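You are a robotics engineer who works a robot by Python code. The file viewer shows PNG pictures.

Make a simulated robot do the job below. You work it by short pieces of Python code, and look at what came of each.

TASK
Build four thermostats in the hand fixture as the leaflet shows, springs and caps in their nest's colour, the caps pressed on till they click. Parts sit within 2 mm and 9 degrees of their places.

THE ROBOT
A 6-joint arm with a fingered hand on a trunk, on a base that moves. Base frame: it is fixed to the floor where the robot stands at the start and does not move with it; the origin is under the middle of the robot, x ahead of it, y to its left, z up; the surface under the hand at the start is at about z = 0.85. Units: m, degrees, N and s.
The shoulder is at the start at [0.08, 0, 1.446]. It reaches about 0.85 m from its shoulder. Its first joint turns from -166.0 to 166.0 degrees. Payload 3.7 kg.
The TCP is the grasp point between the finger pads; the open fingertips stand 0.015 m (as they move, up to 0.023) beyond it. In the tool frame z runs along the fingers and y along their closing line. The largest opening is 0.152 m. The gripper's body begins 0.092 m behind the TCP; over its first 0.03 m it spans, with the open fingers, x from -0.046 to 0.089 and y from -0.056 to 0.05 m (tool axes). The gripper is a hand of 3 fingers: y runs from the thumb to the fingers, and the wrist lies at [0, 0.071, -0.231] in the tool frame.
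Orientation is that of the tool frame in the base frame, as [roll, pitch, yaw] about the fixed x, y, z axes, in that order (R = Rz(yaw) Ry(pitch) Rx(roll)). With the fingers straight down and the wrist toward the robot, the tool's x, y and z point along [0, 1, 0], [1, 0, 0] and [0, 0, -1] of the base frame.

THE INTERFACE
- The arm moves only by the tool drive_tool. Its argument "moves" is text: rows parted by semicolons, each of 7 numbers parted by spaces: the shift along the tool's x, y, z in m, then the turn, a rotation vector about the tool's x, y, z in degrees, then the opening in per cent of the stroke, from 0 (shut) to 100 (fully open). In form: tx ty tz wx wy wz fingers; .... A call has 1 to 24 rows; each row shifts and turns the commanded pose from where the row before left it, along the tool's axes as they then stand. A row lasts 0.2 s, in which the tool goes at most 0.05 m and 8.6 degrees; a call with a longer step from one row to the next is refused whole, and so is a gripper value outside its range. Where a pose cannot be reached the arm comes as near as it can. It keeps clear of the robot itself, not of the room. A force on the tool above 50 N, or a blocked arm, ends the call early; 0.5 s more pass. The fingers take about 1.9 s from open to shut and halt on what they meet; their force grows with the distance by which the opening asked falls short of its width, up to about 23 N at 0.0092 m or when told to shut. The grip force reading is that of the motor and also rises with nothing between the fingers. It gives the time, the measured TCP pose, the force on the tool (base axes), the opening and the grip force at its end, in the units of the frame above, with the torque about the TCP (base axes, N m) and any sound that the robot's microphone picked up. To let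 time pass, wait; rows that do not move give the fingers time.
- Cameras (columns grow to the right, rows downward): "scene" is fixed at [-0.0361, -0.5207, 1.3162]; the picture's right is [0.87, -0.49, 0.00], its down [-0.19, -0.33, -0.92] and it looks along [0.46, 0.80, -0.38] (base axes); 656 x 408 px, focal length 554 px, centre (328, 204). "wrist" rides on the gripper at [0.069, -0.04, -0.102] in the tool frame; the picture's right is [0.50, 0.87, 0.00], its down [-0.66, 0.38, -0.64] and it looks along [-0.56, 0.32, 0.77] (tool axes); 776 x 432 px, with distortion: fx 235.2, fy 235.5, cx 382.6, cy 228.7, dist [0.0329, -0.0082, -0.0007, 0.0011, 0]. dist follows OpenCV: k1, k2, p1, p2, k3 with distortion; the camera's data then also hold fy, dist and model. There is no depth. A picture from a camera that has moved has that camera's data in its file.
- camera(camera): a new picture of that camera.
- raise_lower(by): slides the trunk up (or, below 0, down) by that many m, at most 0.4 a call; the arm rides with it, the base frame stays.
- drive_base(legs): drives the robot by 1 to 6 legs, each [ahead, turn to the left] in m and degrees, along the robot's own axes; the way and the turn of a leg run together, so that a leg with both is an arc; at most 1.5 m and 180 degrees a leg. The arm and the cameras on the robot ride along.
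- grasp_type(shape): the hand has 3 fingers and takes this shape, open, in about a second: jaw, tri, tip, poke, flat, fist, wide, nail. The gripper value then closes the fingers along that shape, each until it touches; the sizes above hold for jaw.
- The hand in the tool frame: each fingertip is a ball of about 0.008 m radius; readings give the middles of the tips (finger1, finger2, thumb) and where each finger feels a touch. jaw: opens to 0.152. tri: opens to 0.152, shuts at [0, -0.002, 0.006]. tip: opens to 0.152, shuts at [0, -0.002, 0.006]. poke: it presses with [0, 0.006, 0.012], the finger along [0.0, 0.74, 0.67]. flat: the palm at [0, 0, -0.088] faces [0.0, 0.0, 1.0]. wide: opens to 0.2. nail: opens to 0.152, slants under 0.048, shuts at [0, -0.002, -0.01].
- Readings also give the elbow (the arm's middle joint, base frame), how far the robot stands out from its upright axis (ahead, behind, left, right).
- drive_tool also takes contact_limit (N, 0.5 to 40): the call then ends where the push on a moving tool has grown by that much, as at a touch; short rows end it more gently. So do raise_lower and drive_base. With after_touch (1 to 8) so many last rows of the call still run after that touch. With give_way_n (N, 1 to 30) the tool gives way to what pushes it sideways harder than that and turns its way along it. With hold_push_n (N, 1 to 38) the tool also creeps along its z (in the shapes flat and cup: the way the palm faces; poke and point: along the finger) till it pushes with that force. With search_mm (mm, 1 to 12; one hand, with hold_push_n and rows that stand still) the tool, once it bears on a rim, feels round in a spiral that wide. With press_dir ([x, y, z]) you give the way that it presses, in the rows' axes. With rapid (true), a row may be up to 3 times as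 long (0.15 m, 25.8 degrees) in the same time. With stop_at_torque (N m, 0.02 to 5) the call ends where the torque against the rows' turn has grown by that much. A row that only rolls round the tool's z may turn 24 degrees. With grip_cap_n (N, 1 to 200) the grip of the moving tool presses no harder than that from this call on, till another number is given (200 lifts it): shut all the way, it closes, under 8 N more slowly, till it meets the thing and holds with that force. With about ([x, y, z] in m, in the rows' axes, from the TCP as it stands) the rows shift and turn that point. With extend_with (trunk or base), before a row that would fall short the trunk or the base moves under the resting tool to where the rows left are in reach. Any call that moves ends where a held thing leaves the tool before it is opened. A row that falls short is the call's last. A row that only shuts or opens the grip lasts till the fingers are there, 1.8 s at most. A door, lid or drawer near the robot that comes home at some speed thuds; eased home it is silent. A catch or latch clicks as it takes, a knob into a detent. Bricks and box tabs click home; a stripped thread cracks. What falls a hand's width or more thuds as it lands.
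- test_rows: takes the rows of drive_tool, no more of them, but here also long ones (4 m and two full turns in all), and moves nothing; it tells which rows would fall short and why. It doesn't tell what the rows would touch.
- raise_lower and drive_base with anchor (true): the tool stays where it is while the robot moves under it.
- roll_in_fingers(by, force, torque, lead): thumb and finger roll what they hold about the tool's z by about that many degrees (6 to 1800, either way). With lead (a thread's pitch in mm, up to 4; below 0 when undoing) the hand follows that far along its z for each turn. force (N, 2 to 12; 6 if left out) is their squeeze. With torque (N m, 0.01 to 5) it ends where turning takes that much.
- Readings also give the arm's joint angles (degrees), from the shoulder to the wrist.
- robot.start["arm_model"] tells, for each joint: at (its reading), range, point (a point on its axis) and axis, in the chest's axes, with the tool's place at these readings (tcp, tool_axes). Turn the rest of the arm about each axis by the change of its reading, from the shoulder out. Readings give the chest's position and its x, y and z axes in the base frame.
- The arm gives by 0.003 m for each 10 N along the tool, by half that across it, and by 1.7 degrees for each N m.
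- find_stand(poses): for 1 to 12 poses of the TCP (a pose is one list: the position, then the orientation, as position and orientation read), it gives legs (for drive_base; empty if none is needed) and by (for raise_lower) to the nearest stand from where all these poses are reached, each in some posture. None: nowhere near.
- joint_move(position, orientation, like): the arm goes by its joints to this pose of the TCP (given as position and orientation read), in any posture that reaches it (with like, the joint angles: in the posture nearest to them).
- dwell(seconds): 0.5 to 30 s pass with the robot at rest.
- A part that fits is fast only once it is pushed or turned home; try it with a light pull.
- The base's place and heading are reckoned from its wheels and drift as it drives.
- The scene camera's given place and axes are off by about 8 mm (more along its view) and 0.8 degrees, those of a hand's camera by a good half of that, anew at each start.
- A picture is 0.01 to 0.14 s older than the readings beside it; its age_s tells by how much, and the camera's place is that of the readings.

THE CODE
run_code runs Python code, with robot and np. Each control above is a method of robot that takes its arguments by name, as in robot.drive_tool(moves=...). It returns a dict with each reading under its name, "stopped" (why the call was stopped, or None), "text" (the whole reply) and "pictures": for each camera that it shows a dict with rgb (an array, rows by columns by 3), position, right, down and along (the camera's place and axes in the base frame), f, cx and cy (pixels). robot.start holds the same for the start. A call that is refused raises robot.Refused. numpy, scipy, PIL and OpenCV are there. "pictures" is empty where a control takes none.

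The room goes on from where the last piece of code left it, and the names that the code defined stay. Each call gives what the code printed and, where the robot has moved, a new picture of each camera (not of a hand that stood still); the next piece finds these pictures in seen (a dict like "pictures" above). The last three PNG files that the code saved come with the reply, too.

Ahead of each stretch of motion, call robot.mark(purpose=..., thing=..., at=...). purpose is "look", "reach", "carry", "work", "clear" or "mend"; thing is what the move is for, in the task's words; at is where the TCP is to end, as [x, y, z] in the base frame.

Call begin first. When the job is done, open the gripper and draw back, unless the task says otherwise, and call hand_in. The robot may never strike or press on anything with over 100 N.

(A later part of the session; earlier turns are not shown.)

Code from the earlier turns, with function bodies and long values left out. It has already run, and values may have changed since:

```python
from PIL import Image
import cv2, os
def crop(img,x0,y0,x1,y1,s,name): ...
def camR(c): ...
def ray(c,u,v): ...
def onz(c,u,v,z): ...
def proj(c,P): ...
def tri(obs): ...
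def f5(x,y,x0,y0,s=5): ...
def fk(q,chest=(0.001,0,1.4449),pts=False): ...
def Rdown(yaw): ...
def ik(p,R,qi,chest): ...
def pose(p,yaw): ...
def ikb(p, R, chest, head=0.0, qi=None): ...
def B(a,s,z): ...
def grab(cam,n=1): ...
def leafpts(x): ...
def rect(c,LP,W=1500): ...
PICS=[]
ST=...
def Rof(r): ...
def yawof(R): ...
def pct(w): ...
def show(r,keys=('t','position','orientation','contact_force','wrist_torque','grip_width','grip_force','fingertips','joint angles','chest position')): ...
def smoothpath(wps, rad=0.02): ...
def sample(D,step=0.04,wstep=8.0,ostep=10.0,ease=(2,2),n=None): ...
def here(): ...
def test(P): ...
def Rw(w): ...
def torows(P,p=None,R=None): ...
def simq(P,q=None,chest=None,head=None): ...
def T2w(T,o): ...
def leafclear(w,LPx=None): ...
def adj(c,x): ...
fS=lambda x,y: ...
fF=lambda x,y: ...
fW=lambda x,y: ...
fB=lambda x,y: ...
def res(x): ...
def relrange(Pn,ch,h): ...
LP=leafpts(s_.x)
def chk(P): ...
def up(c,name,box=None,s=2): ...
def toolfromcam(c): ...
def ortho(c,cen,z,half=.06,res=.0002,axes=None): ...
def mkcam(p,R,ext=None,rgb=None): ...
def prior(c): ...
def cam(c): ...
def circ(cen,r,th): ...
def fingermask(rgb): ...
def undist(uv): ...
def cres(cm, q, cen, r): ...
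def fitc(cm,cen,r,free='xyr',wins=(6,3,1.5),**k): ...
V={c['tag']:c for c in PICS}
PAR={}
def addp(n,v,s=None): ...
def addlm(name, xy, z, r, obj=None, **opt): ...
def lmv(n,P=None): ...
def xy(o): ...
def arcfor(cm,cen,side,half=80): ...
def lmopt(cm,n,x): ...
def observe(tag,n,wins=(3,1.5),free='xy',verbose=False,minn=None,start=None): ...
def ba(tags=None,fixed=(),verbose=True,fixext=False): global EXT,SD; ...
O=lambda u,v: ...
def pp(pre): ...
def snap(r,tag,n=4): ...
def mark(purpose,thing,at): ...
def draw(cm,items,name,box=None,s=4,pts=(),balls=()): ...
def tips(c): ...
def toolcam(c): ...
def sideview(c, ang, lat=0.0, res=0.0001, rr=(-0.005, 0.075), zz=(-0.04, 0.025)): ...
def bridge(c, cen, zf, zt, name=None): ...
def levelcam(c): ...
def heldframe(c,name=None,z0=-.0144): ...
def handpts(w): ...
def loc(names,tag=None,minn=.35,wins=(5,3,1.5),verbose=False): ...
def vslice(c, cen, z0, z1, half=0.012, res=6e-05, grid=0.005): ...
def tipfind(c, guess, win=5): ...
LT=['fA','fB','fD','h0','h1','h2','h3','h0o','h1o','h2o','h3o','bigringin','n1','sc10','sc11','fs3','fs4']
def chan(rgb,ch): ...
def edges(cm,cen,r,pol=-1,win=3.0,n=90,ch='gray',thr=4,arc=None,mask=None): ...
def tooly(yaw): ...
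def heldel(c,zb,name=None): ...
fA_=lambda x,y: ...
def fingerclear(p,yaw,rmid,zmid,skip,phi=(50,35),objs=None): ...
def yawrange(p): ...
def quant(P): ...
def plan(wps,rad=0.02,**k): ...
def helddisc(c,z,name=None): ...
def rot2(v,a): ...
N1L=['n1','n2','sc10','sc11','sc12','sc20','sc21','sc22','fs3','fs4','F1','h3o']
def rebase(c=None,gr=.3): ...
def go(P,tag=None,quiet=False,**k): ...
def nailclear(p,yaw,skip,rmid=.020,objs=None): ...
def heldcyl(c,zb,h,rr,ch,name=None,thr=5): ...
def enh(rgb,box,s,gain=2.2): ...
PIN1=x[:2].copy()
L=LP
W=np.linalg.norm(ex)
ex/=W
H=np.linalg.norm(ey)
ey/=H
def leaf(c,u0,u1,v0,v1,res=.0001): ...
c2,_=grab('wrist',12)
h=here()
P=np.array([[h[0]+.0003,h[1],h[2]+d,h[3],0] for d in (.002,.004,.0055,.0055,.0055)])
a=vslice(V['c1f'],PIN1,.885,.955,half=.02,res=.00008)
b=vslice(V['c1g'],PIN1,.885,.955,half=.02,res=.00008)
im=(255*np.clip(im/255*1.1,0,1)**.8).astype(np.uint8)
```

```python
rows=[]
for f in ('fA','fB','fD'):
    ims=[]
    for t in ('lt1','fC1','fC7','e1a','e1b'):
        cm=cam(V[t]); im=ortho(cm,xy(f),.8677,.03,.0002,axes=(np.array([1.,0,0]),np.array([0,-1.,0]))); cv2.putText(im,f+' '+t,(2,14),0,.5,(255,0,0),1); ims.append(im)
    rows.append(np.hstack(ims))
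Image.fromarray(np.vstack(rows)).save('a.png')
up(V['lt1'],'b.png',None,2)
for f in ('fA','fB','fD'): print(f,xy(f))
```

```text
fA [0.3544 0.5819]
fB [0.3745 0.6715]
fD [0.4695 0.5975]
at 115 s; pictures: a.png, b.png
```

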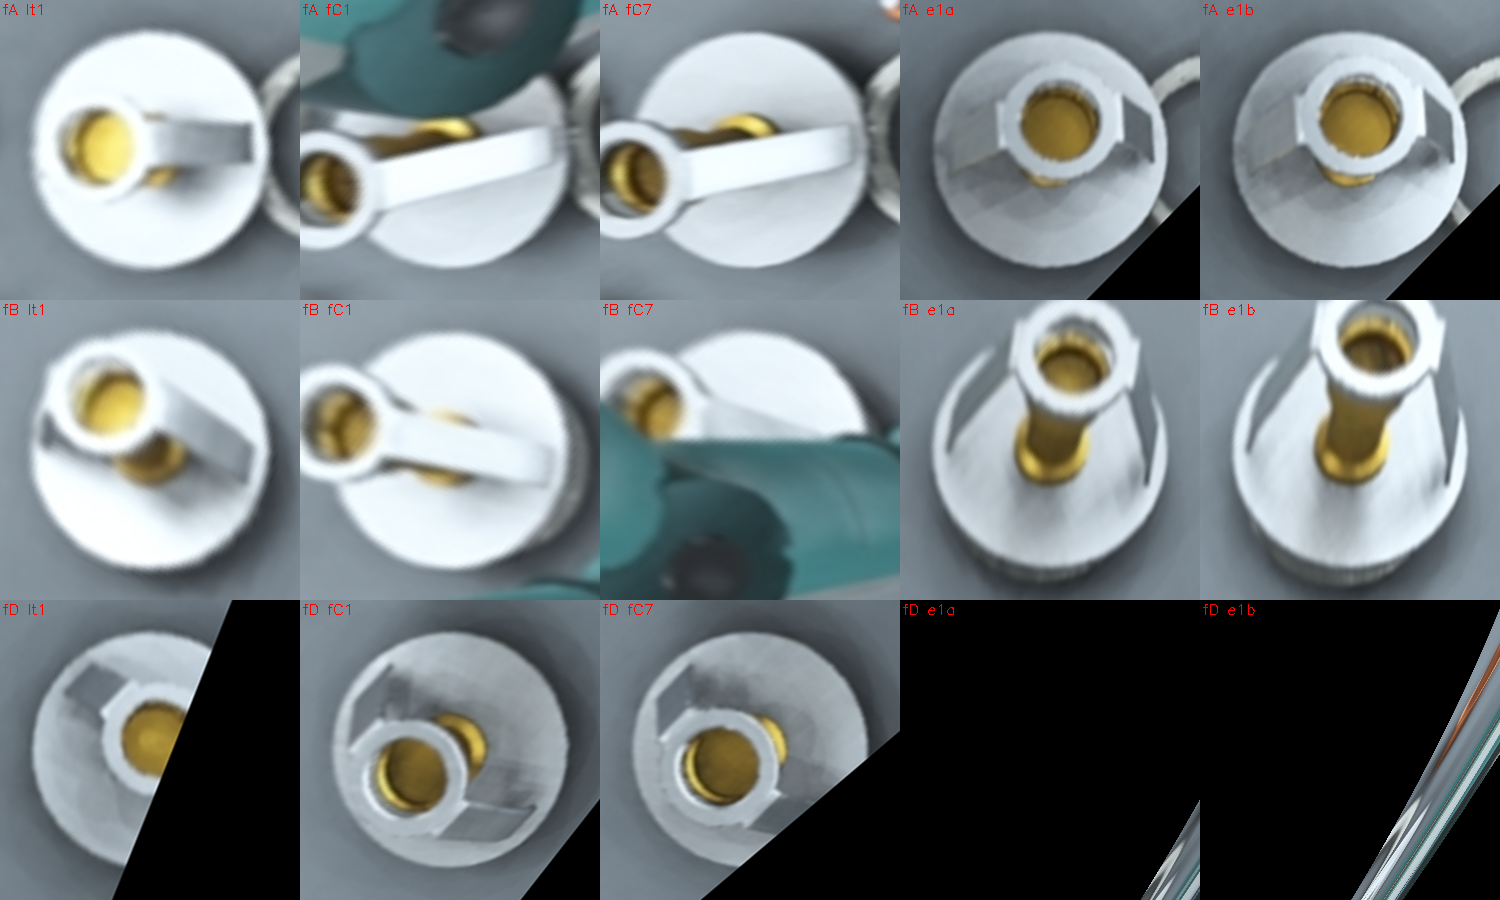

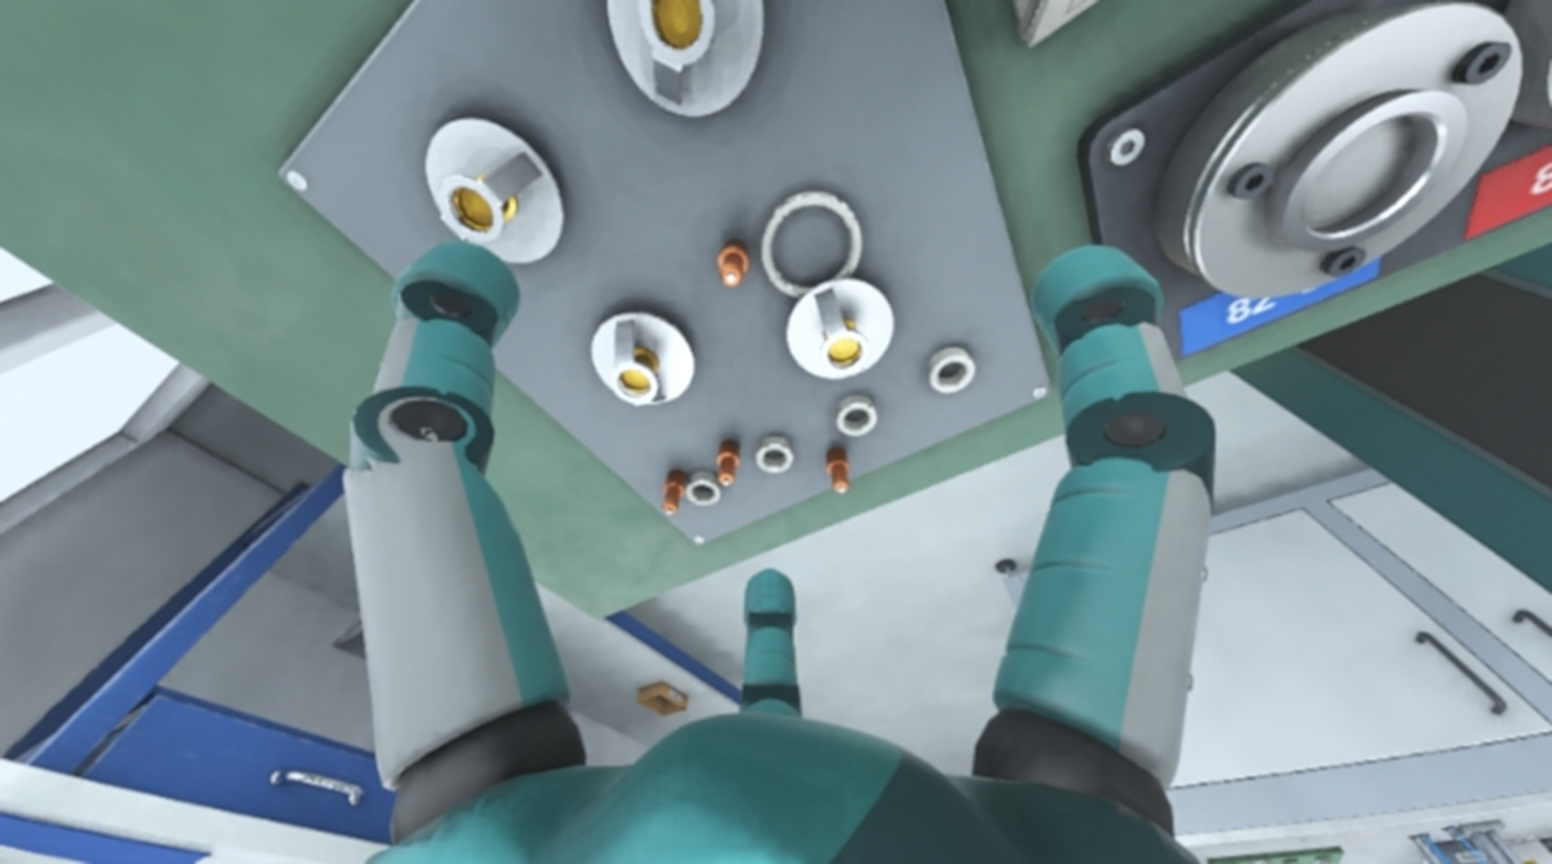

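```python
for n,z in [('fA',.882),('fB',.882),('fD',.882),('fD',.91),('fD',.95),('n2',.91),('n2',.925),('n2',.96),('n3',.91),('n3',.96),('n4',.91),('n4',.96)]:
    p=np.r_[xy(n),z]; print(n,z,p.round(4),np.round(yawrange(p)))
for yaw in range(245,325,10):
    print(yaw,[round(leafclear(np.r_[xy('fD'),z,yaw,32]),3) for z in (.882,.91,.95)], 'n2',[round(leafclear(np.r_[xy('n2'),z,yaw,32]),3) for z in (.91,.95)])
print(robot.start['arm_model'])
for t in ('fC4','fC5','fC6','fC7','n1b','n1c','n1d'):
    c=V[t]; print(t,yawof(c['pose'][1]).round(1),c['r']['grip_width'],c['r']['fingertips'],c['r'].get('touch'))
```

```text
fA 0.882 [0.3544 0.5819 0.882 ] [234. 314.]
fB 0.882 [0.3745 0.6715 0.882 ] [238. 318.]
fD 0.882 [0.4695 0.5975 0.882 ] [225. 305.]
fD 0.91 [0.4695 0.5975 0.91  ] [225. 305.]
fD 0.95 [0.4695 0.5975 0.95  ] [225. 305.]
n2 0.91 [0.3719 0.3228 0.91  ] [208. 278.]
n2 0.925 [0.3719 0.3228 0.925 ] [213. 278.]
n2 0.96 [0.3719 0.3228 0.96  ] [223. 278.]
n3 0.91 [0.3891 0.2296 0.91  ] [189. 259.]
n3 0.96 [0.3891 0.2296 0.96  ] [204. 259.]
n4 0.91 [0.4064 0.1363 0.91  ] [172. 242.]
n4 0.96 [0.4064 0.1363 0.96  ] [182. 242.]
245 [np.float64(0.008), np.float64(0.022), np.float64(0.038)] n2 [np.float64(0.066), np.float64(0.085)]
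255 [np.float64(-0.006), np.float64(0.007), np.float64(0.027)] n2 [np.float64(0.062), np.float64(0.082)]
265 [np.float64(-0.02), np.float64(-0.007), np.float64(0.013)] n2 [np.float64(0.06), np.float64(0.079)]
275 [np.float64(-0.023), np.float64(-0.02), np.float64(-0.001)] n2 [np.float64(0.059), np.float64(0.078)]
285 [np.float64(-0.01), np.float64(-0.021), np.float64(-0.012)] n2 [np.float64(0.059), np.float64(0.078)]
295 [np.float64(0.005), np.float64(-0.006), np.float64(-0.011)] n2 [np.float64(0.06), np.float64(0.08)]
305 [np.float64(0.013), np.float64(0.01), np.float64(0.002)] n2 [np.float64(0.063), np.float64(0.083)]
315 [np.float64(0.015), np.float64(0.013), np.float64(0.017)] n2 [np.float64(0.062), np.float64(0.081)]
{'at': [8.79, 49.73, 0.0, 25.9, -6.23, -115.17, -9.42], 'range': [[-164.0, 164.0], [-66.0, 124.0], [0.0, 0.0], [2.0, 147.0], [-164.0, 164.0], [-115.0, 55.0], [-172.0, 172.0]], 'point': [[0.0799, 0.0, 0.0983], [0.0799, 0.0, 0.0001], [0.1571, -0.0119, -0.0661], [0.3597, -0.0432, -0.1938], [0.4313, -0.0543, -0.2485], [0.6016, -0.0806, -0.2927], [0.5566, -0.0806, -0.3463]], 'axis': [[0.0, 0.0, -1.0], [-0.1528, -0.9883, 0.0], [0.0, 0.0, 0.0], [-0.1528, -0.9883, 0.0], [0.9573, -0.148, -0.2482], [-0.1253, -0.9865, 0.1051], [-0.6428, 0.0, -0.7661]], 'slides': [False, False, False, False, False, False, False], 'tcp': [0.5309, -0.0806, -0.5233], 'tool_axes': [[-0.0001, 1.0, 0.0001], [1.0, 0.0001, 0.0], [0.0, 0.0001, -1.0]]}
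fC4 280.4 0.0475 [[0.0281, 0.0165, 0.0056], [-0.0276, 0.0168, 0.0063], [0.0005, -0.0328, 0.0068]] None
fC5 280.6 0.0268 [[0.0202, 0.012, 0.0069], [-0.0216, 0.0121, 0.007], [0.0002, -0.023, 0.0067]] [[0.0188, 0.0125, 0.0154], [-0.0193, 0.0133, 0.0161], [0.0003, -0.0239, 0.0161]]
fC6 280.5 0.0276 [[0.0202, 0.012, 0.0069], [-0.0207, 0.012, 0.0059], [0.0002, -0.023, 0.0067]] [[0.0196, 0.0113, 0.0164], [-0.0193, 0.0136, 0.0151], [-0.0002, -0.0253, 0.016]]
fC7 280.6 0.0272 [[0.0202, 0.012, 0.0069], [-0.0207, 0.012, 0.0059], [0.0002, -0.023, 0.0067]] [[0.0188, 0.0119, 0.0156], [-0.0192, 0.0132, 0.0154], [-0.0004, -0.0232, 0.0164]]
n1b 280.5 0.0268 [[0.0202, 0.012, 0.0069], [-0.0207, 0.012, 0.0059], [0.0, -0.0224, 0.0068]] [[0.0194, 0.0128, 0.0155], [-0.019, 0.0138, 0.016], [0.0008, -0.0245, 0.0164]]
n1c 280.5 0.0263 [[0.0202, 0.012, 0.0069], [-0.0207, 0.012, 0.0059], [0.0, -0.0224, 0.0068]] [[0.0186, 0.0124, 0.0163], [-0.0187, 0.0144, 0.0169], [-0.0012, -0.0237, 0.0157]]
n1d 280.5 0.0271 [[0.0202, 0.012, 0.0069], [-0.0207, 0.012, 0.0059], [0.0, -0.0224, 0.0068]] [[0.0195, 0.0127, 0.0163], [-0.0187, 0.0136, 0.016], [-0.0003, -0.0242, 0.0167]]
at 115 s; pictures: none, as the robot has not moved
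```

```python
r=ST['r']; ch=np.array(r['chest position'])
for n,z in [('fD',.882),('fD',.92),('n2',.91),('n2',.93),('n3',.91),('n4',.91),('n4',.93),('fA',.882),('fB',.882)]:
    p=np.r_[xy(n),z]; ok=[]
    for yaw in range(130,330,2):
        q,e=ikb(p,Rdown(yaw),ch,65.6)
        if e<.3 and q[3]>15: ok.append(yaw)
    print(n,z,ok[0],ok[-1],len(ok)==(ok[-1]-ok[0])//2+1)
ims=[]
for t in ('c1d','n1b','e1d','e1f','s1h','d1d','lt1','fC1','e1a'):
    cm=cam(V[t]); im=cm['rgb'].copy()
    for a,b in ((0,3),(0,1)):
        Pn=np.linspace(LP[a],LP[b],40); d=(Pn-cm['position']); good=(d@cm['along'])/np.linalg.norm(d,axis=1)>.4
        for p in proj(cm,Pn[good]) if good.any() else []:
            if np.all(np.abs(p)<2000): cv2.circle(im,(int(p[0]),int(p[1])),1,(255,0,0),-1)
    cv2.putText(im,t,(380,420),0,.8,(255,255,0),2); ims.append(cv2.resize(im,None,fx=.7,fy=.7,interpolation=cv2.INTER_AREA))
Image.fromarray(np.vstack([np.hstack(ims[i:i+3]) for i in (0,3,6)])).save('a.png')
```

```text
fD 0.882 206 328 False
fD 0.92 188 328 False
n2 0.91 208 328 False
n2 0.93 214 328 False
n3 0.91 188 328 False
n4 0.91 168 328 False
n4 0.93 174 328 False
fA 0.882 216 316 True
fB 0.882 218 322 True
at 115 s; pictures: a.png
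```

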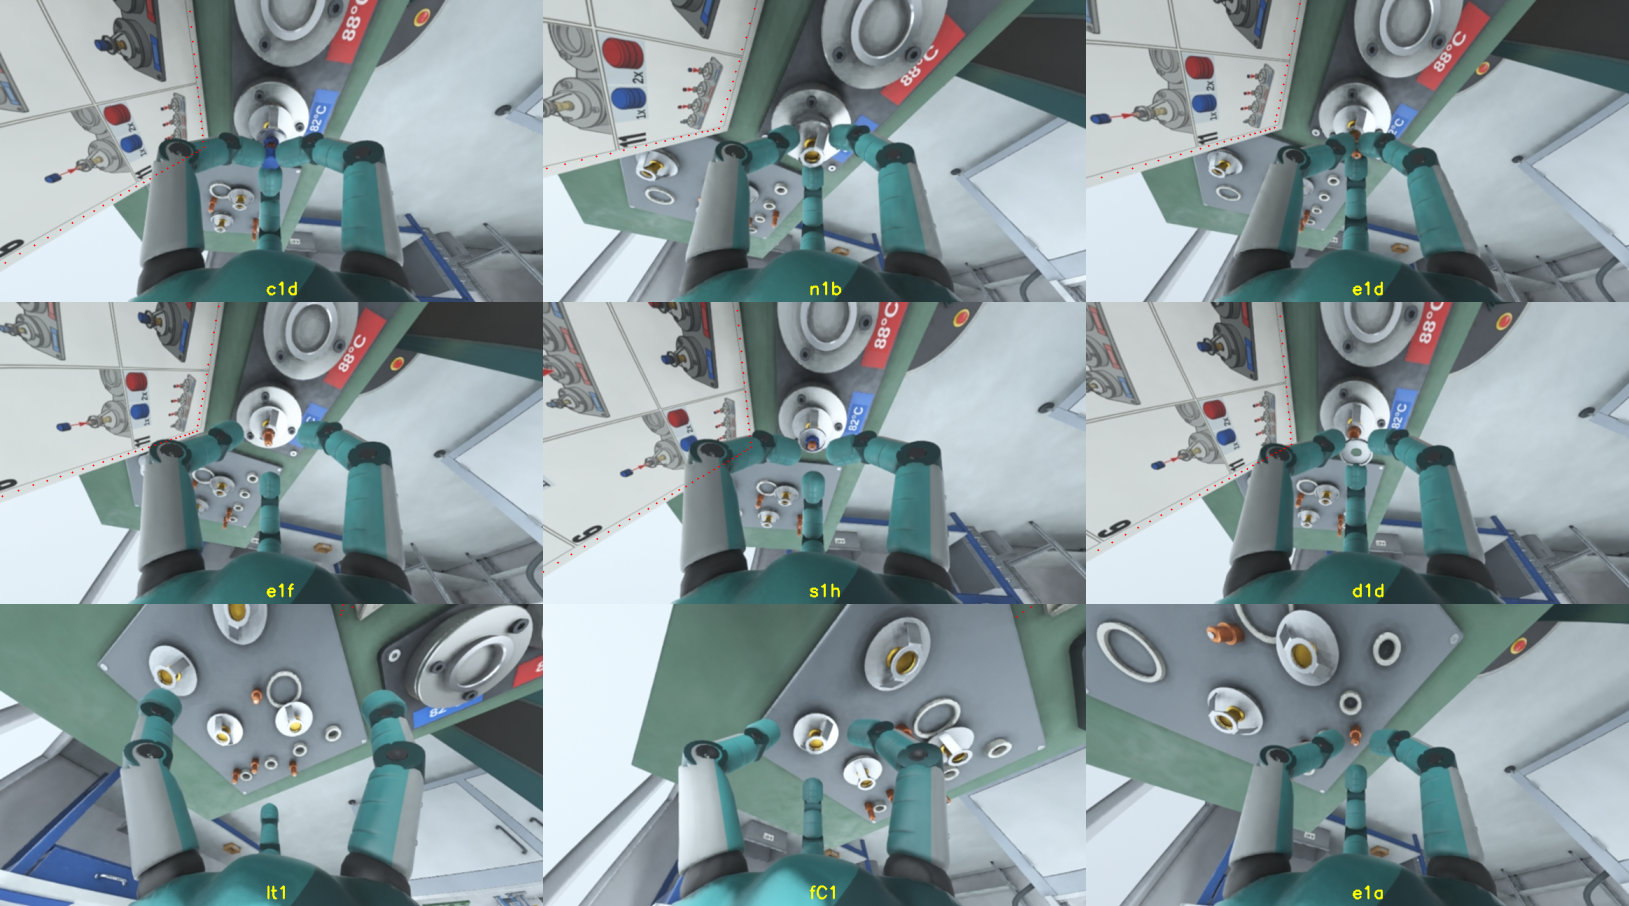

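```python
from scipy.optimize import minimize
TG=['c1d','n1b','e1d','e1f','s1h','d1d','c1f','n1d','n1a']
n0=np.cross(ex,ey)
def planeimg(t,x,box,res=.0004,gray=True):
    cm=cam(V[t]); u,v=np.meshgrid(np.arange(box[0],box[1],res),np.arange(box[3],box[2],-res))
    u=u.reshape(-1,1); v=v.reshape(-1,1)
    Pn=LP[0]+u*ex+v*ey+(x[0]+x[1]*u+x[2]*v)*n0
    d=Pn-cm['position']; ok=((d@cm['along'])/np.linalg.norm(d,axis=1)>.42)
    m=proj(cm,Pn); ok&=(m[:,0]>2)&(m[:,0]<773)&(m[:,1]>2)&(m[:,1]<429)
    sh=(len(np.arange(box[3],box[2],-res)),-1)
    m=m.reshape(*sh[:1],-1,2).astype(np.float32); im=cv2.remap(cm['rgb'],m[...,0],m[...,1],cv2.INTER_LINEAR); ok=ok.reshape(im.shape[:2])
    if not gray: im[~ok]=0; return im
    f=im.astype(np.float32); teal=(f[...,1]-f[...,0]>25)&(f[...,1]>f[...,2]-12)
    ok&=~cv2.dilate(teal.astype(np.uint8),np.ones((31,31),np.uint8)).astype(bool)
    g=f.mean(2); g=cv2.GaussianBlur(g,(0,0),2)-cv2.GaussianBlur(g,(0,0),8)
    return g,cv2.erode(ok.astype(np.uint8),np.ones((25,25),np.uint8)).astype(bool)
def cost(x):
    G=[planeimg(t,x*[1e-3,1e-2,1e-2],(.0,.19,.005,.2)) for t in TG]; s=[]
    for i in range(len(G)):
        for j in range(i):
            m=G[i][1]&G[j][1]
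            if m.sum()>5000: s.append(np.corrcoef(G[i][0][m],G[j][0][m])[0,1])
    return -np.mean(s)
print(cost(np.zeros(3)))
s=minimize(cost,np.zeros(3),method='Nelder-Mead',options=dict(initial_simplex=np.array([[0,0,0],[4,0,0],[0,2,0],[0,0,2.]]),xatol=.1,fatol=1e-4,maxfev=200)); print(s.x,s.fun,n0)
XL=s.x*[1e-3,1e-2,1e-2]
ims=[planeimg(t,XL,(-.03,.07,-.03,.2),.00025,False) for t in ('c1d','s1h','n1b','e1f')]
for im in ims:
    for k in range(0,im.shape[1],40): im[::5,k]=(255,0,0)
    for k in range(0,im.shape[0],40): im[k,::5]=(255,0,0)
Image.fromarray(np.hstack(ims)).save('a.png')
```

```text
-0.4506277613908952
[18.5562 -3.4602 -4.6612] -0.8610190285638644 [-0.8658 -0.1296  0.4833]
at 115 s; pictures: a.png
```

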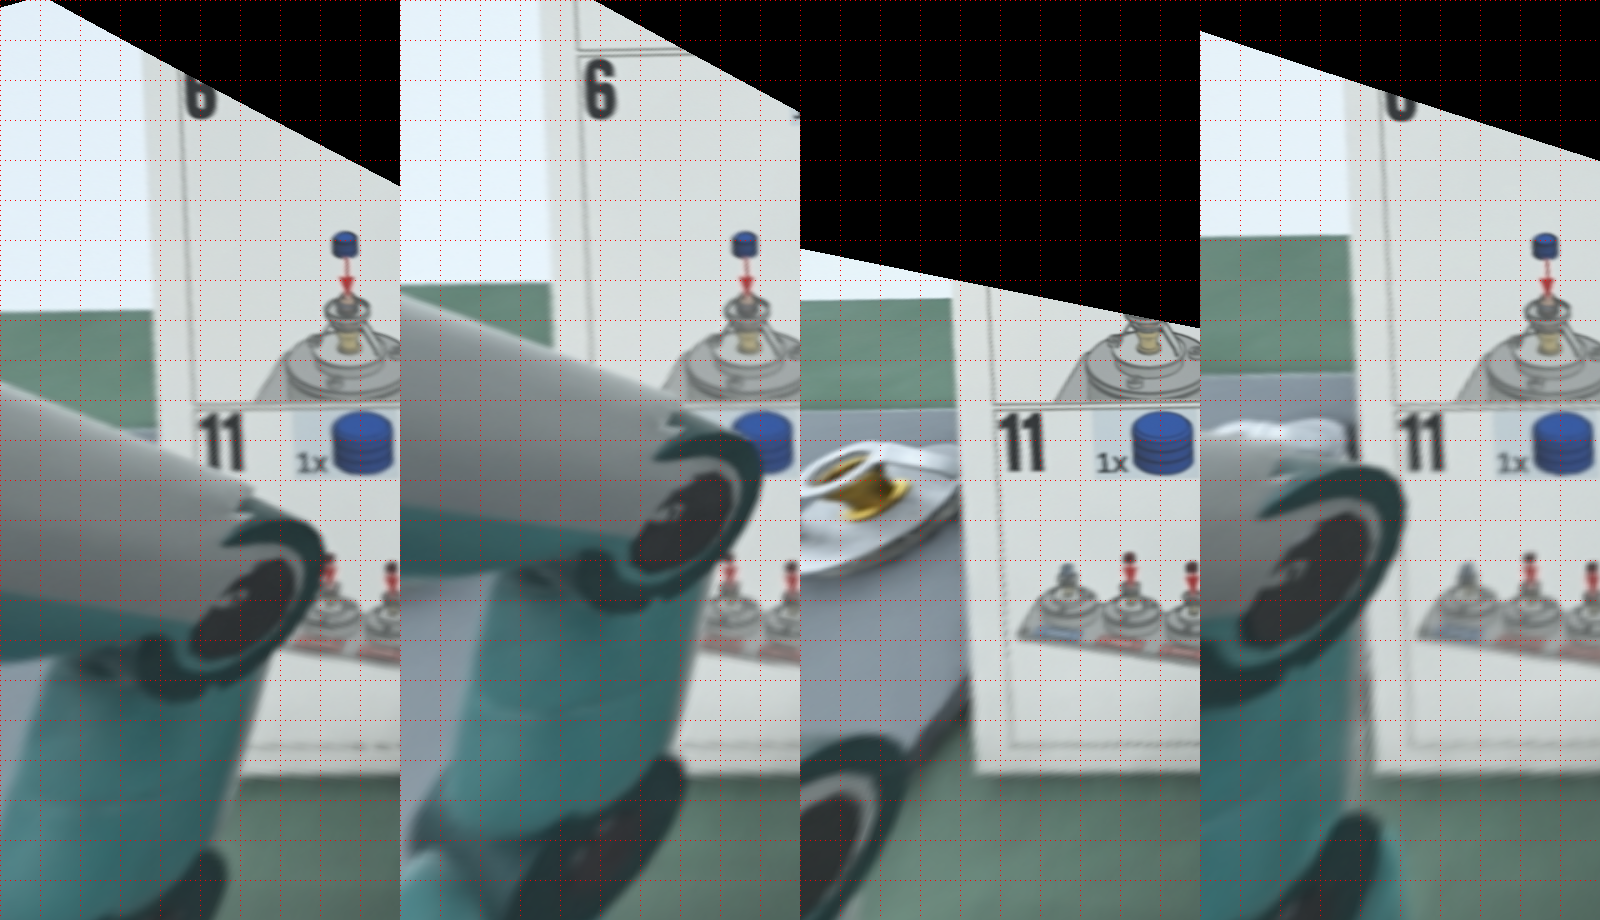

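```python
LP_old=LP.copy()
def lp(u,v): return LP_old[0]+u*ex+v*ey+(XL[0]+XL[1]*u+XL[2]*v)*n0
A0=lp(.0135,.0068); A3=lp(.0055,.1875); A1=lp(.2,.0075)
eyn=(A3-A0)/np.linalg.norm(A3-A0); exn=(A1-A0); exn[2]=0; exn/=np.linalg.norm(exn)
print(A0,eyn,exn,np.degrees(np.arctan2(exn[1],exn[0])),np.degrees(np.arctan2(eyn[1],eyn[0])),np.degrees(np.arccos(eyn[2])))
LP=np.array([A0,A0+exn*.42,A0+exn*.42+eyn*.29,A0+eyn*.29]); print(LP)
def leafdet(w):
    L=LP; e1=(L[1]-L[0]); W=np.linalg.norm(e1); e1=e1/W; e2=L[3]-L[0]; H=np.linalg.norm(e2)+.04; e2=e2/np.linalg.norm(e2); o=[]
    for p,rr in handpts(w):
        d=p-L[0]; c=L[0]+e1*np.clip(d@e1,0,W)+e2*np.clip(d@e2,0,H); o.append(np.linalg.norm(p-c)-rr)
    return (np.array(o)*1e3).round().astype(int)
for yaw in (235,245,255,300,307,315):
    for z in (.882,.91,.95): print(yaw,z,leafdet(np.r_[xy('fD'),z,yaw,32]))
for n,yaw in (('n1',258),('n1',280),('n2',275),('n2',220),('n3',220),('n4',220)): print(n,yaw,leafdet(np.r_[xy(n),.91,yaw,32]))
for t in ('n1d','fC4'): print(t,leafdet(np.r_[V[t]['pose'][0],280,26]))
for p in (np.r_[xy('fD'),.882],np.r_[xy('fD'),.905],np.r_[xy('n2'),.91],np.r_[xy('n2'),.95]):
    for yaw in ((305,307,308,309,310) if p[1]>.5 else (276,278,280,281,282)):
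        q,e=ikb(p,Rdown(yaw),ch,65.6); print(p.round(3),yaw,q.round(1),round(e,2))
```

```text
[0.421  0.4948 0.8595] [0.5095 0.1209 0.852 ] [ 0.1798 -0.9837  0.    ] -79.64121774692644 13.351627238700003 31.575268215442534
[[0.421  0.4948 0.8595]
 [0.4965 0.0817 0.8595]
 [0.6443 0.1167 1.1066]
 [0.5687 0.5299 1.1066]]
235 0.882 [ 75  67  66 123 134 132  84  75  60  33  11  73 121]
235 0.91 [ 72  68  71 117 129 129  74  63  49  37  26  81 130]
235 0.95 [ 72  74  82 111 125 127  62  50  38  44  47  94 145]
245 0.882 [ 70  59  57 122 133 132  89  82  68  33  -2  71 119]
245 0.91 [ 67  60  62 117 129 130  79  71  58  37  12  80 129]
245 0.95 [ 66  66  73 111 126 129  67  58  47  44  33  93 144]
255 0.882 [ 66  51  48 120 132 131  95  90  77  33 -16  69 115]
255 0.91 [ 62  52  53 115 128 130  85  79  67  37  -1  78 126]
255 0.95 [ 61  58  64 111 126 130  73  66  56  44  19  92 142]
300 0.882 [ 62  40  24 104 111 112 114 119 111  33  22  54  87]
300 0.91 [ 54  32  22 101 111 114 106 111 104  37  10  64 100]
300 0.95 [ 47  29  27 100 113 120  96 101  96  44  -2  80 119]
307 0.882 [ 64  42  26 101 106 108 117 123 116  33  32  51  81]
307 0.91 [ 55  33  21  98 106 110 108 114 109  37  21  61  95]
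307 0.95 [ 47  28  24  97 109 116  99 105 101  44   8  77 114]
315 0.882 [ 66  46  29  97 100 102 119 126 120  33  44  48  74]
315 0.91 [ 57  36  22  94 101 105 111 118 114  37  33  58  88]
315 0.95 [ 48  28  21  93 104 112 102 110 107  44  21  74 108]
n1 258 [103 123 141  84  95 110  55  51  61  98 118 157 211]
n1 280 [ 95 111 127  94 110 127  52  48  57  98  89 159 216]
n2 275 [ 97 114 131  92 107 123  53  48  57  98  96 159 215]
n2 220 [109 132 150  66  68  80  66  69  81  98 169 148 185]
n3 220 [109 132 150  66  68  80  66  69  81  98 169 147 185]
n4 220 [109 131 150  66  68  80  66  69  81  98 169 147 185]
n1d [ 93 109 126  92 109 126  56  50  59  98  89 159 216]
fC4 [151 131 122 198 210 212 183 183 176 124  71 142 165]
[0.47  0.598 0.882] 305 [  19.2   25.9    0.    75.4   -8.3  -62.1 -167.4] 0.0
[0.47  0.598 0.882] 307 [  19.5   25.8    0.    75.6   -6.6  -61.9 -169.9] 0.0
[0.47  0.598 0.882] 308 [  19.7   25.8    0.    75.6   -5.8  -61.8 -171.2] 0.0
[0.47  0.598 0.882] 309 [  19.7   25.8    0.    75.6   -5.3  -61.7 -172. ] 1.62
[0.47  0.598 0.882] 310 [  19.3   25.8    0.    75.5   -5.5  -61.6 -172. ] 5.99
[0.47  0.598 0.905] 305 [  19.2   26.4    0.    79.7   -7.9  -66.8 -168.1] 0.0
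[0.47  0.598 0.905] 307 [  19.5   26.3    0.    79.8   -6.3  -66.6 -170.5] 0.0
[0.47  0.598 0.905] 308 [  19.7   26.2    0.    79.9   -5.5  -66.5 -171.7] 0.0
[0.47  0.598 0.905] 309 [  19.5   26.2    0.    79.8   -5.5  -66.4 -172. ] 3.35
[0.47  0.598 0.905] 310 [  19.2   26.2    0.    79.8   -5.6  -66.2 -172. ] 7.78
[0.372 0.323 0.91 ] 276 [  43.4  -11.6    0.   130.3  -10.5  -80.  -165.6] 0.0
[0.372 0.323 0.91 ] 278 [  44.1  -11.7    0.   130.4   -8.8  -79.6 -167.9] 0.0
[0.372 0.323 0.91 ] 280 [  44.7  -11.8    0.   130.5   -7.1  -79.2 -170.3] 0.0
[0.372 0.323 0.91 ] 281 [  45.1  -11.9    0.   130.5   -6.2  -79.1 -171.5] 0.0
[0.372 0.323 0.91 ] 282 [  44.8  -11.9    0.   130.5   -6.   -79.  -172. ] 1.9
[0.372 0.323 0.95 ] 276 [  43.4   -8.2    0.   136.9  -10.3  -89.8 -167.4] 0.0
[0.372 0.323 0.95 ] 278 [  44.1   -8.3    0.   137.    -8.6  -89.5 -169.5] 0.0
[0.372 0.323 0.95 ] 280 [  44.7   -8.4    0.   137.1   -7.   -89.2 -171.5] 0.0
[0.372 0.323 0.95 ] 281 [  44.5   -8.5    0.   137.1   -6.6  -89.  -172. ] 1.89
[0.372 0.323 0.95 ] 282 [  43.9   -8.6    0.   137.1   -6.8  -88.8 -172. ] 5.38
at 115 s; pictures: none, as the robot has not moved
```

```python
rebase()
h=here()
LT=[n for n in LT if n!='fC']
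P0=np.array([[h[0],h[1],h[2]-.0012,h[3],0],[h[0],h[1],h[2]-.0012,h[3],18]])
W=[[h[0],h[1],h[2]-.0012,h[3],18],[h[0],h[1],.968,h[3]+2,32],[.358,.535,.968,283,75],[.432,.612,.932,304,100]]
P1=sample(smoothpath(W,[.018,.05]),step=.035,ostep=9)
o=ST['o']; ST['o']=18; P1=quant(P1); ST['o']=o
P=np.vstack([P0,P1]); print(P.round(3)); print(chk(P))
```

```text
rebase mm [-0.73 -0.15 -0.54] deg [-0.06 -0.13  0.03]
[[  0.354   0.417   0.931 258.058   0.   ]
 [  0.354   0.417   0.931 258.058  18.   ]
 [  0.354   0.417   0.939 258.46   20.817]
 [  0.354   0.417   0.953 259.289  26.451]
 [  0.354   0.427   0.967 261.812  34.902]
 [  0.355   0.448   0.968 266.115  43.353]
 [  0.356   0.471   0.968 270.624  51.803]
 [  0.357   0.495   0.968 275.166  60.254]
 [  0.361   0.518   0.966 280.063  68.705]
 [  0.371   0.542   0.961 285.54   77.156]
 [  0.389   0.567   0.953 291.749  85.408]
 [  0.41    0.59    0.942 297.876  92.71 ]
 [  0.425   0.605   0.935 301.959  97.57 ]
 [  0.432   0.612   0.932 304.    100.   ]]
rows 14 ik err 0.0 q min [  10.   -1.   88.  -34. -104. -163.] max [  18.   25.  129.  -12.  -75. -134.] leaf 0.02
True
at 115 s; pictures: none, as the robot has not moved
```

```python
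mark('clear','blue cap',[h[0],h[1],.968])
W=[[h[0],h[1],h[2]-.0012,h[3],18],[h[0],h[1],.968,h[3]+2,32],[.358,.535,.968,283,75],[.428,.616,.932,304,100]]
P1=sample(smoothpath(W,[.018,.05]),step=.035,ostep=9)
ST['o']=18; P1=quant(P1); ST['o']=0
r=go(P0,quiet=True)
mark('reach','frame',np.r_[xy('fD'),.882])
r=go(P1,quiet=True)
r=robot.grasp_type(shape='jaw'); ST['r']=r; ST['o']=100.; print(r['text'])
snap(r,'fD1'); loc(LT)
```

```text
t 116.8 [0.3554, 0.4174, 0.9304] F [0.1, -0.2, -0.3] w 0.0271 0.1 stopped None
t 119.8 [0.4274, 0.6147, 0.9332] F [0.0, 0.5, 0.2] w 0.1258 0.1 stopped None
t: 120.8
position: [0.4276, 0.6149, 0.9334]
orientation: [179.9, 0.0, -56.1]
contact_force: [-0.7, 0.3, 1.4]
wrist_torque: [0.02, 0.01, 0.03]
grip_width: 0.1519
grip_force: 0.1
shape: jaw
fingertips: [[0.0734, 0.042, 0.006], [-0.0727, 0.0409, 0.0066], [-0.0012, -0.0854, 0.0055]]
joint angles: [13.4, 25.1, 0.0, 88.0, -12.1, -74.9, -162.6]
elbow: [0.2133, 0.3737, 1.0947]
trunk travel left (down, up): [-0.747, 0.093]
robot x, y, heading: [0.0723, 0.1652, 65.5]
stands out: [0.644, 0.268, 0.304, 0.304]
chest position: [0.0724, 0.1626, 1.3872]
chest axes: [[0.4126, 0.9109, -0.0001], [-0.9109, 0.4126, 0.0], [0.0001, 0.0, 1.0]]
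fD1 seen [('fA', 0.21), ('fB', 0.16), ('fD', 0.13), ('h1', 0.23), ('h2', 0.19), ('h3', 0.23), ('h1o', 0.15), ('h2o', 0.2), ('h3o', 0.15), ('bigringin', 0.26), ('n1', 0.22), ('sc10', 0.29), ('sc11', 0.26), ('fs4', 0.11)]
 pose [0.4283 0.6151 0.9322] 303.85 -cmd [ 0.34 -0.91  0.21] -read [ 0.74  0.19 -1.19] tilt [-0.04 -0.02]
at 121 s; pictures: scene, wrist
```

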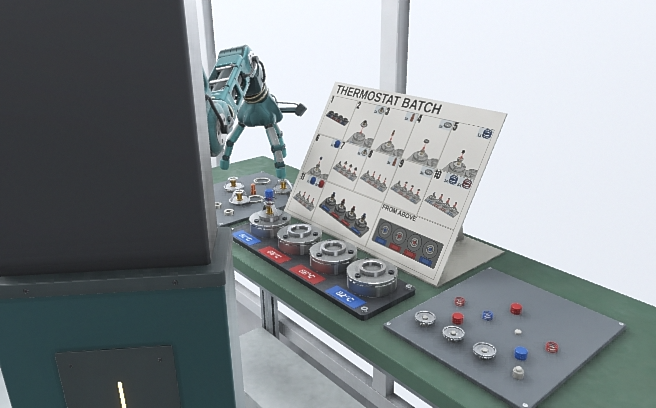

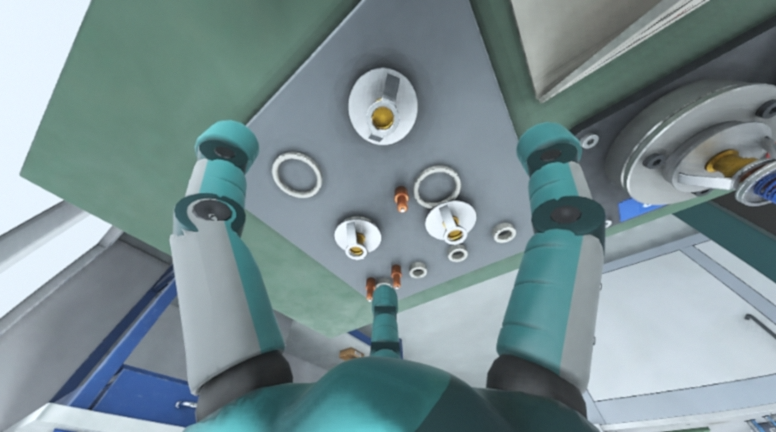

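```python
from scipy.ndimage import map_coordinates
LEG=dict(r0=.0207,r1=.0122,w=.0041,h=.0200)
def legpts(cen,ang,t=np.linspace(.05,.95,14),L=LEG):
    out=[]
    for a in (ang,ang+180):
        u=np.array([np.cos(np.radians(a)),np.sin(np.radians(a)),0]); v=np.array([-u[1],u[0],0])
        for s in (1,-1):
            out.append((cen+np.outer(L['r0']+(L['r1']-L['r0'])*t,u)+s*L['w']*v+np.outer(t*L['h'],[0,0,1]),s*v,u))
    return out
def legscore(cm,cen,ang):
    g=cv2.GaussianBlur(cm['rgb'].astype(np.float32),(0,0),.5); S=0
    for Pn,v,u in legpts(cen,ang):
        nrm=u*LEG['h']+np.array([0,0,LEG['r0']-LEG['r1']]); nrm/=np.linalg.norm(nrm); d=cm['position']-Pn.mean(0); d/=np.linalg.norm(d)
        if nrm@d<.15: continue
        a=proj(cm,Pn+v*.0005); b=proj(cm,Pn-v*.0005)
        S+=np.mean(np.sqrt(np.sum([(map_coordinates(g[...,k],a.T[::-1],order=1)-map_coordinates(g[...,k],b.T[::-1],order=1))**2 for k in range(3)],0))**.6)
    return S
def legfit(cm,cen,a0,name=None,span=12):
    A=np.arange(a0-span,a0+span,.25); S=np.array([legscore(cm,cen,a) for a in A]); S=np.convolve(S,np.ones(5)/5,'same'); a=A[np.argmax(S)]
    im=None
    if name is not None:
        uv=proj(cm,cen+[0,0,.008])[0]; hw=int(.034*235/np.linalg.norm(cen-cm['position'])*1.25); s=max(3,int(400/hw))
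        im=draw(cm,[np.r_[cen,PAR['r.fl']]],name or None,(uv[0]-hw,uv[1]-hw,uv[0]+hw,uv[1]+hw),s,pts=[proj(cm,Pn) for Pn,v,u in legpts(cen,a)])
    return a,round(S.max()/np.median(S),2),im
for f,a0,ts in (('fD',-45,('fD1','fC1','lt1')),('fB',-10,('fD1','fC1','lt1','e1a')),('fA',4,('fD1','fC1','fC7','lt1','e1a'))):
    print(f,xy(f),[(t,legfit(cam(V[t]),np.r_[xy(f),.8677],a0)[:2]) for t in ts])
legfit(cam(V['fD1']),np.r_[xy('fD'),.8677],-45,'a.png')
print('n1',[(t,legfit(cam(V[t]),np.r_[xy('F1'),.896],100.5)[:2]) for t in ('n1d','e1f','s1h','c1d','c1g','fD1')],xy('F1'),xy('n1'))
s,_=grab('scene',8); Image.fromarray(enh(s['rgb'],(240,175,300,245),14,1.0)).save('b.png')
Image.fromarray(enh(V['fD1']['rgb'],(600,80,776,240),6,1.1)).save('c.png')
```

```text
fD [0.4695 0.5974] [('fD1', (np.float64(-44.75), np.float64(3.4))), ('fC1', (np.float64(-45.75), np.float64(1.44))), ('lt1', (np.float64(-43.0), np.float64(2.21)))]
fB [0.3745 0.6714] [('fD1', (np.float64(-10.75), np.float64(2.11))), ('fC1', (np.float64(-10.0), np.float64(1.9))), ('lt1', (np.float64(-9.75), np.float64(1.91))), ('e1a', (np.float64(-19.25), np.float64(1.35)))]
fA [0.3544 0.5818] [('fD1', (np.float64(3.25), np.float64(2.04))), ('fC1', (np.float64(4.5), np.float64(3.21))), ('fC7', (np.float64(4.5), np.float64(3.02))), ('lt1', (np.float64(3.5), np.float64(2.79))), ('e1a', (np.float64(3.0), np.float64(1.65)))]
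n1 [('n1d', (np.float64(101.5), np.float64(2.21))), ('e1f', (np.float64(101.5), np.float64(2.86))), ('s1h', (np.float64(100.75), np.float64(2.43))), ('c1d', (np.float64(101.25), np.float64(3.4))), ('c1g', (np.float64(99.5), np.float64(3.16))), ('fD1', (np.float64(93.5), np.float64(1.85)))] [0.3546 0.4168] [0.3546 0.416 ]
at 121 s; pictures: a.png, b.png, c.png
```

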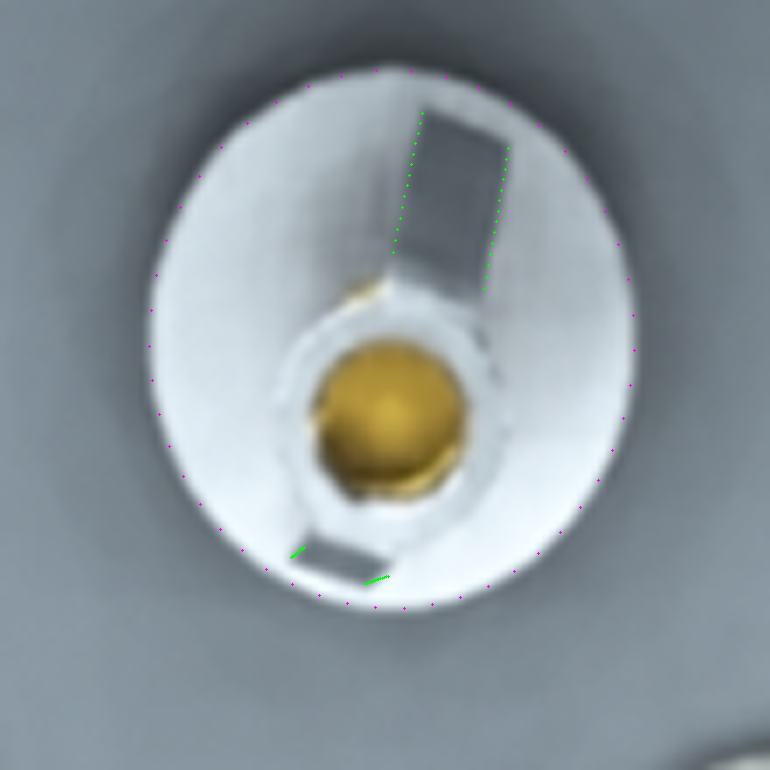

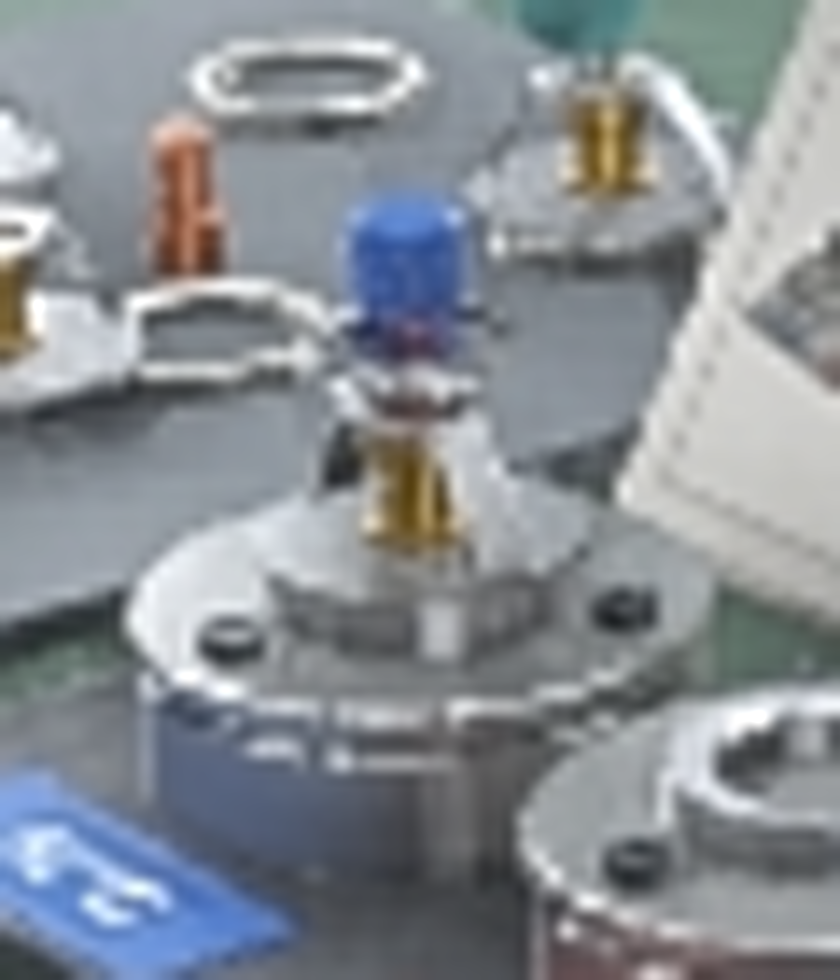

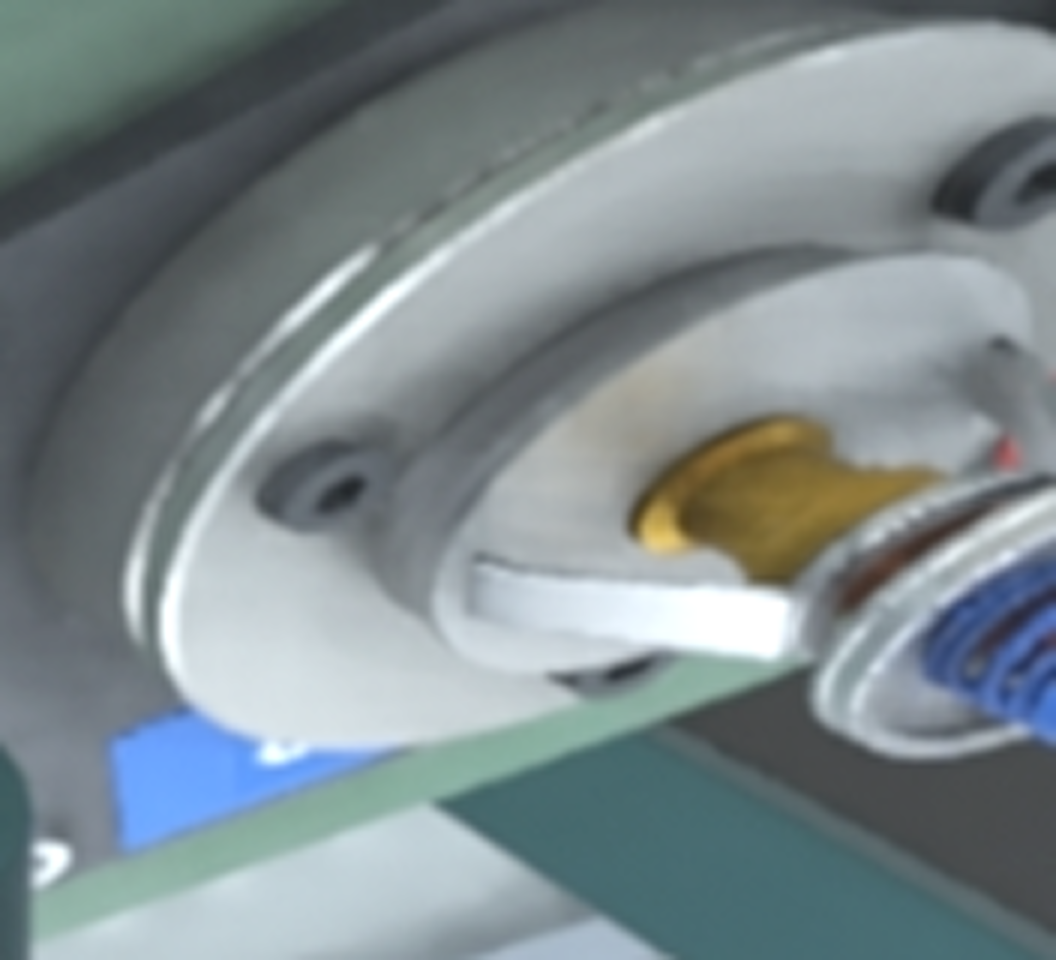

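```python
rebase()
p=xy('fD'); Y=307.3
P=plan([[p[0],p[1],.917,Y,40],[p[0],p[1],.8823,Y,32]],rad=.014,step=.016,ostep=10); print(P.round(4)); 
if chk(P):
    r=go(P,'fD2'); loc(LT)
    c=V['fD2']; print('part-TCP',((xy('fD')-c['pose'][0][:2])*1e3).round(2)); heldframe(c,'a.png')
```

```text
rebase mm [ 0.34 -0.91  0.21] deg [-0.02  0.04 -0.15]
[[  0.4306   0.6141   0.9314 304.1343  96.7618]
 [  0.435    0.6122   0.9298 304.4955  90.2854]
 [  0.4417   0.6094   0.9273 305.0373  80.5708]
 [  0.4483   0.6065   0.9248 305.5791  70.8562]
 [  0.455    0.6036   0.9224 306.1209  61.1415]
 [  0.4616   0.6008   0.9194 306.6559  51.4269]
 [  0.4675   0.5982   0.9127 307.14    41.7123]
 [  0.4695   0.5974   0.8978 307.3     35.5835]
 [  0.4695   0.5974   0.8875 307.3     32.    ]
 [  0.4695   0.5974   0.8823 307.3     32.    ]]
rows 10 ik err 0.0 q min [  14.   25.   76.  -12.  -74. -171.] max [  19.   26.   88.   -6.  -62. -163.] leaf 0.017
t: 123.2
position: [0.4696, 0.5971, 0.8823]
orientation: [179.6, 0.0, -52.7]
contact_force: [0.2, -0.2, -0.2]
wrist_torque: [0.02, 0.0, 0.0]
grip_width: 0.0498
grip_force: 0.1
fingertips: [[0.0246, 0.015, 0.0043], [-0.0244, 0.0154, 0.0062], [0.0003, -0.0355, 0.0059]]
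joint angles: [19.5, 26.2, 0.0, 75.3, -6.3, -62.3, -170.2]
fD2 seen [('fA', 0.23), ('fB', 0.32), ('fD', 0.15), ('h1', 0.36), ('h2', 0.47), ('h1o', 0.23), ('h2o', 0.25), ('bigringin', 0.15), ('sc10', 0.23), ('fs3', 0.2), ('fs4', 0.16)]
 pose [0.4695 0.5983 0.8828] 307.28 -cmd [0.06 0.94 0.5 ] -read [-0.06  1.24  0.5 ] tilt [-0.3  -0.25]
part-TCP [ 0.   -0.88]
fD2 flange [  0.05  -0.75 -15.04  23.47] 95 0.14 top [ 0.15 -0.9   5.16 10.2 ] 20 0.12
at 123 s; pictures: scene, wrist, a.png
```

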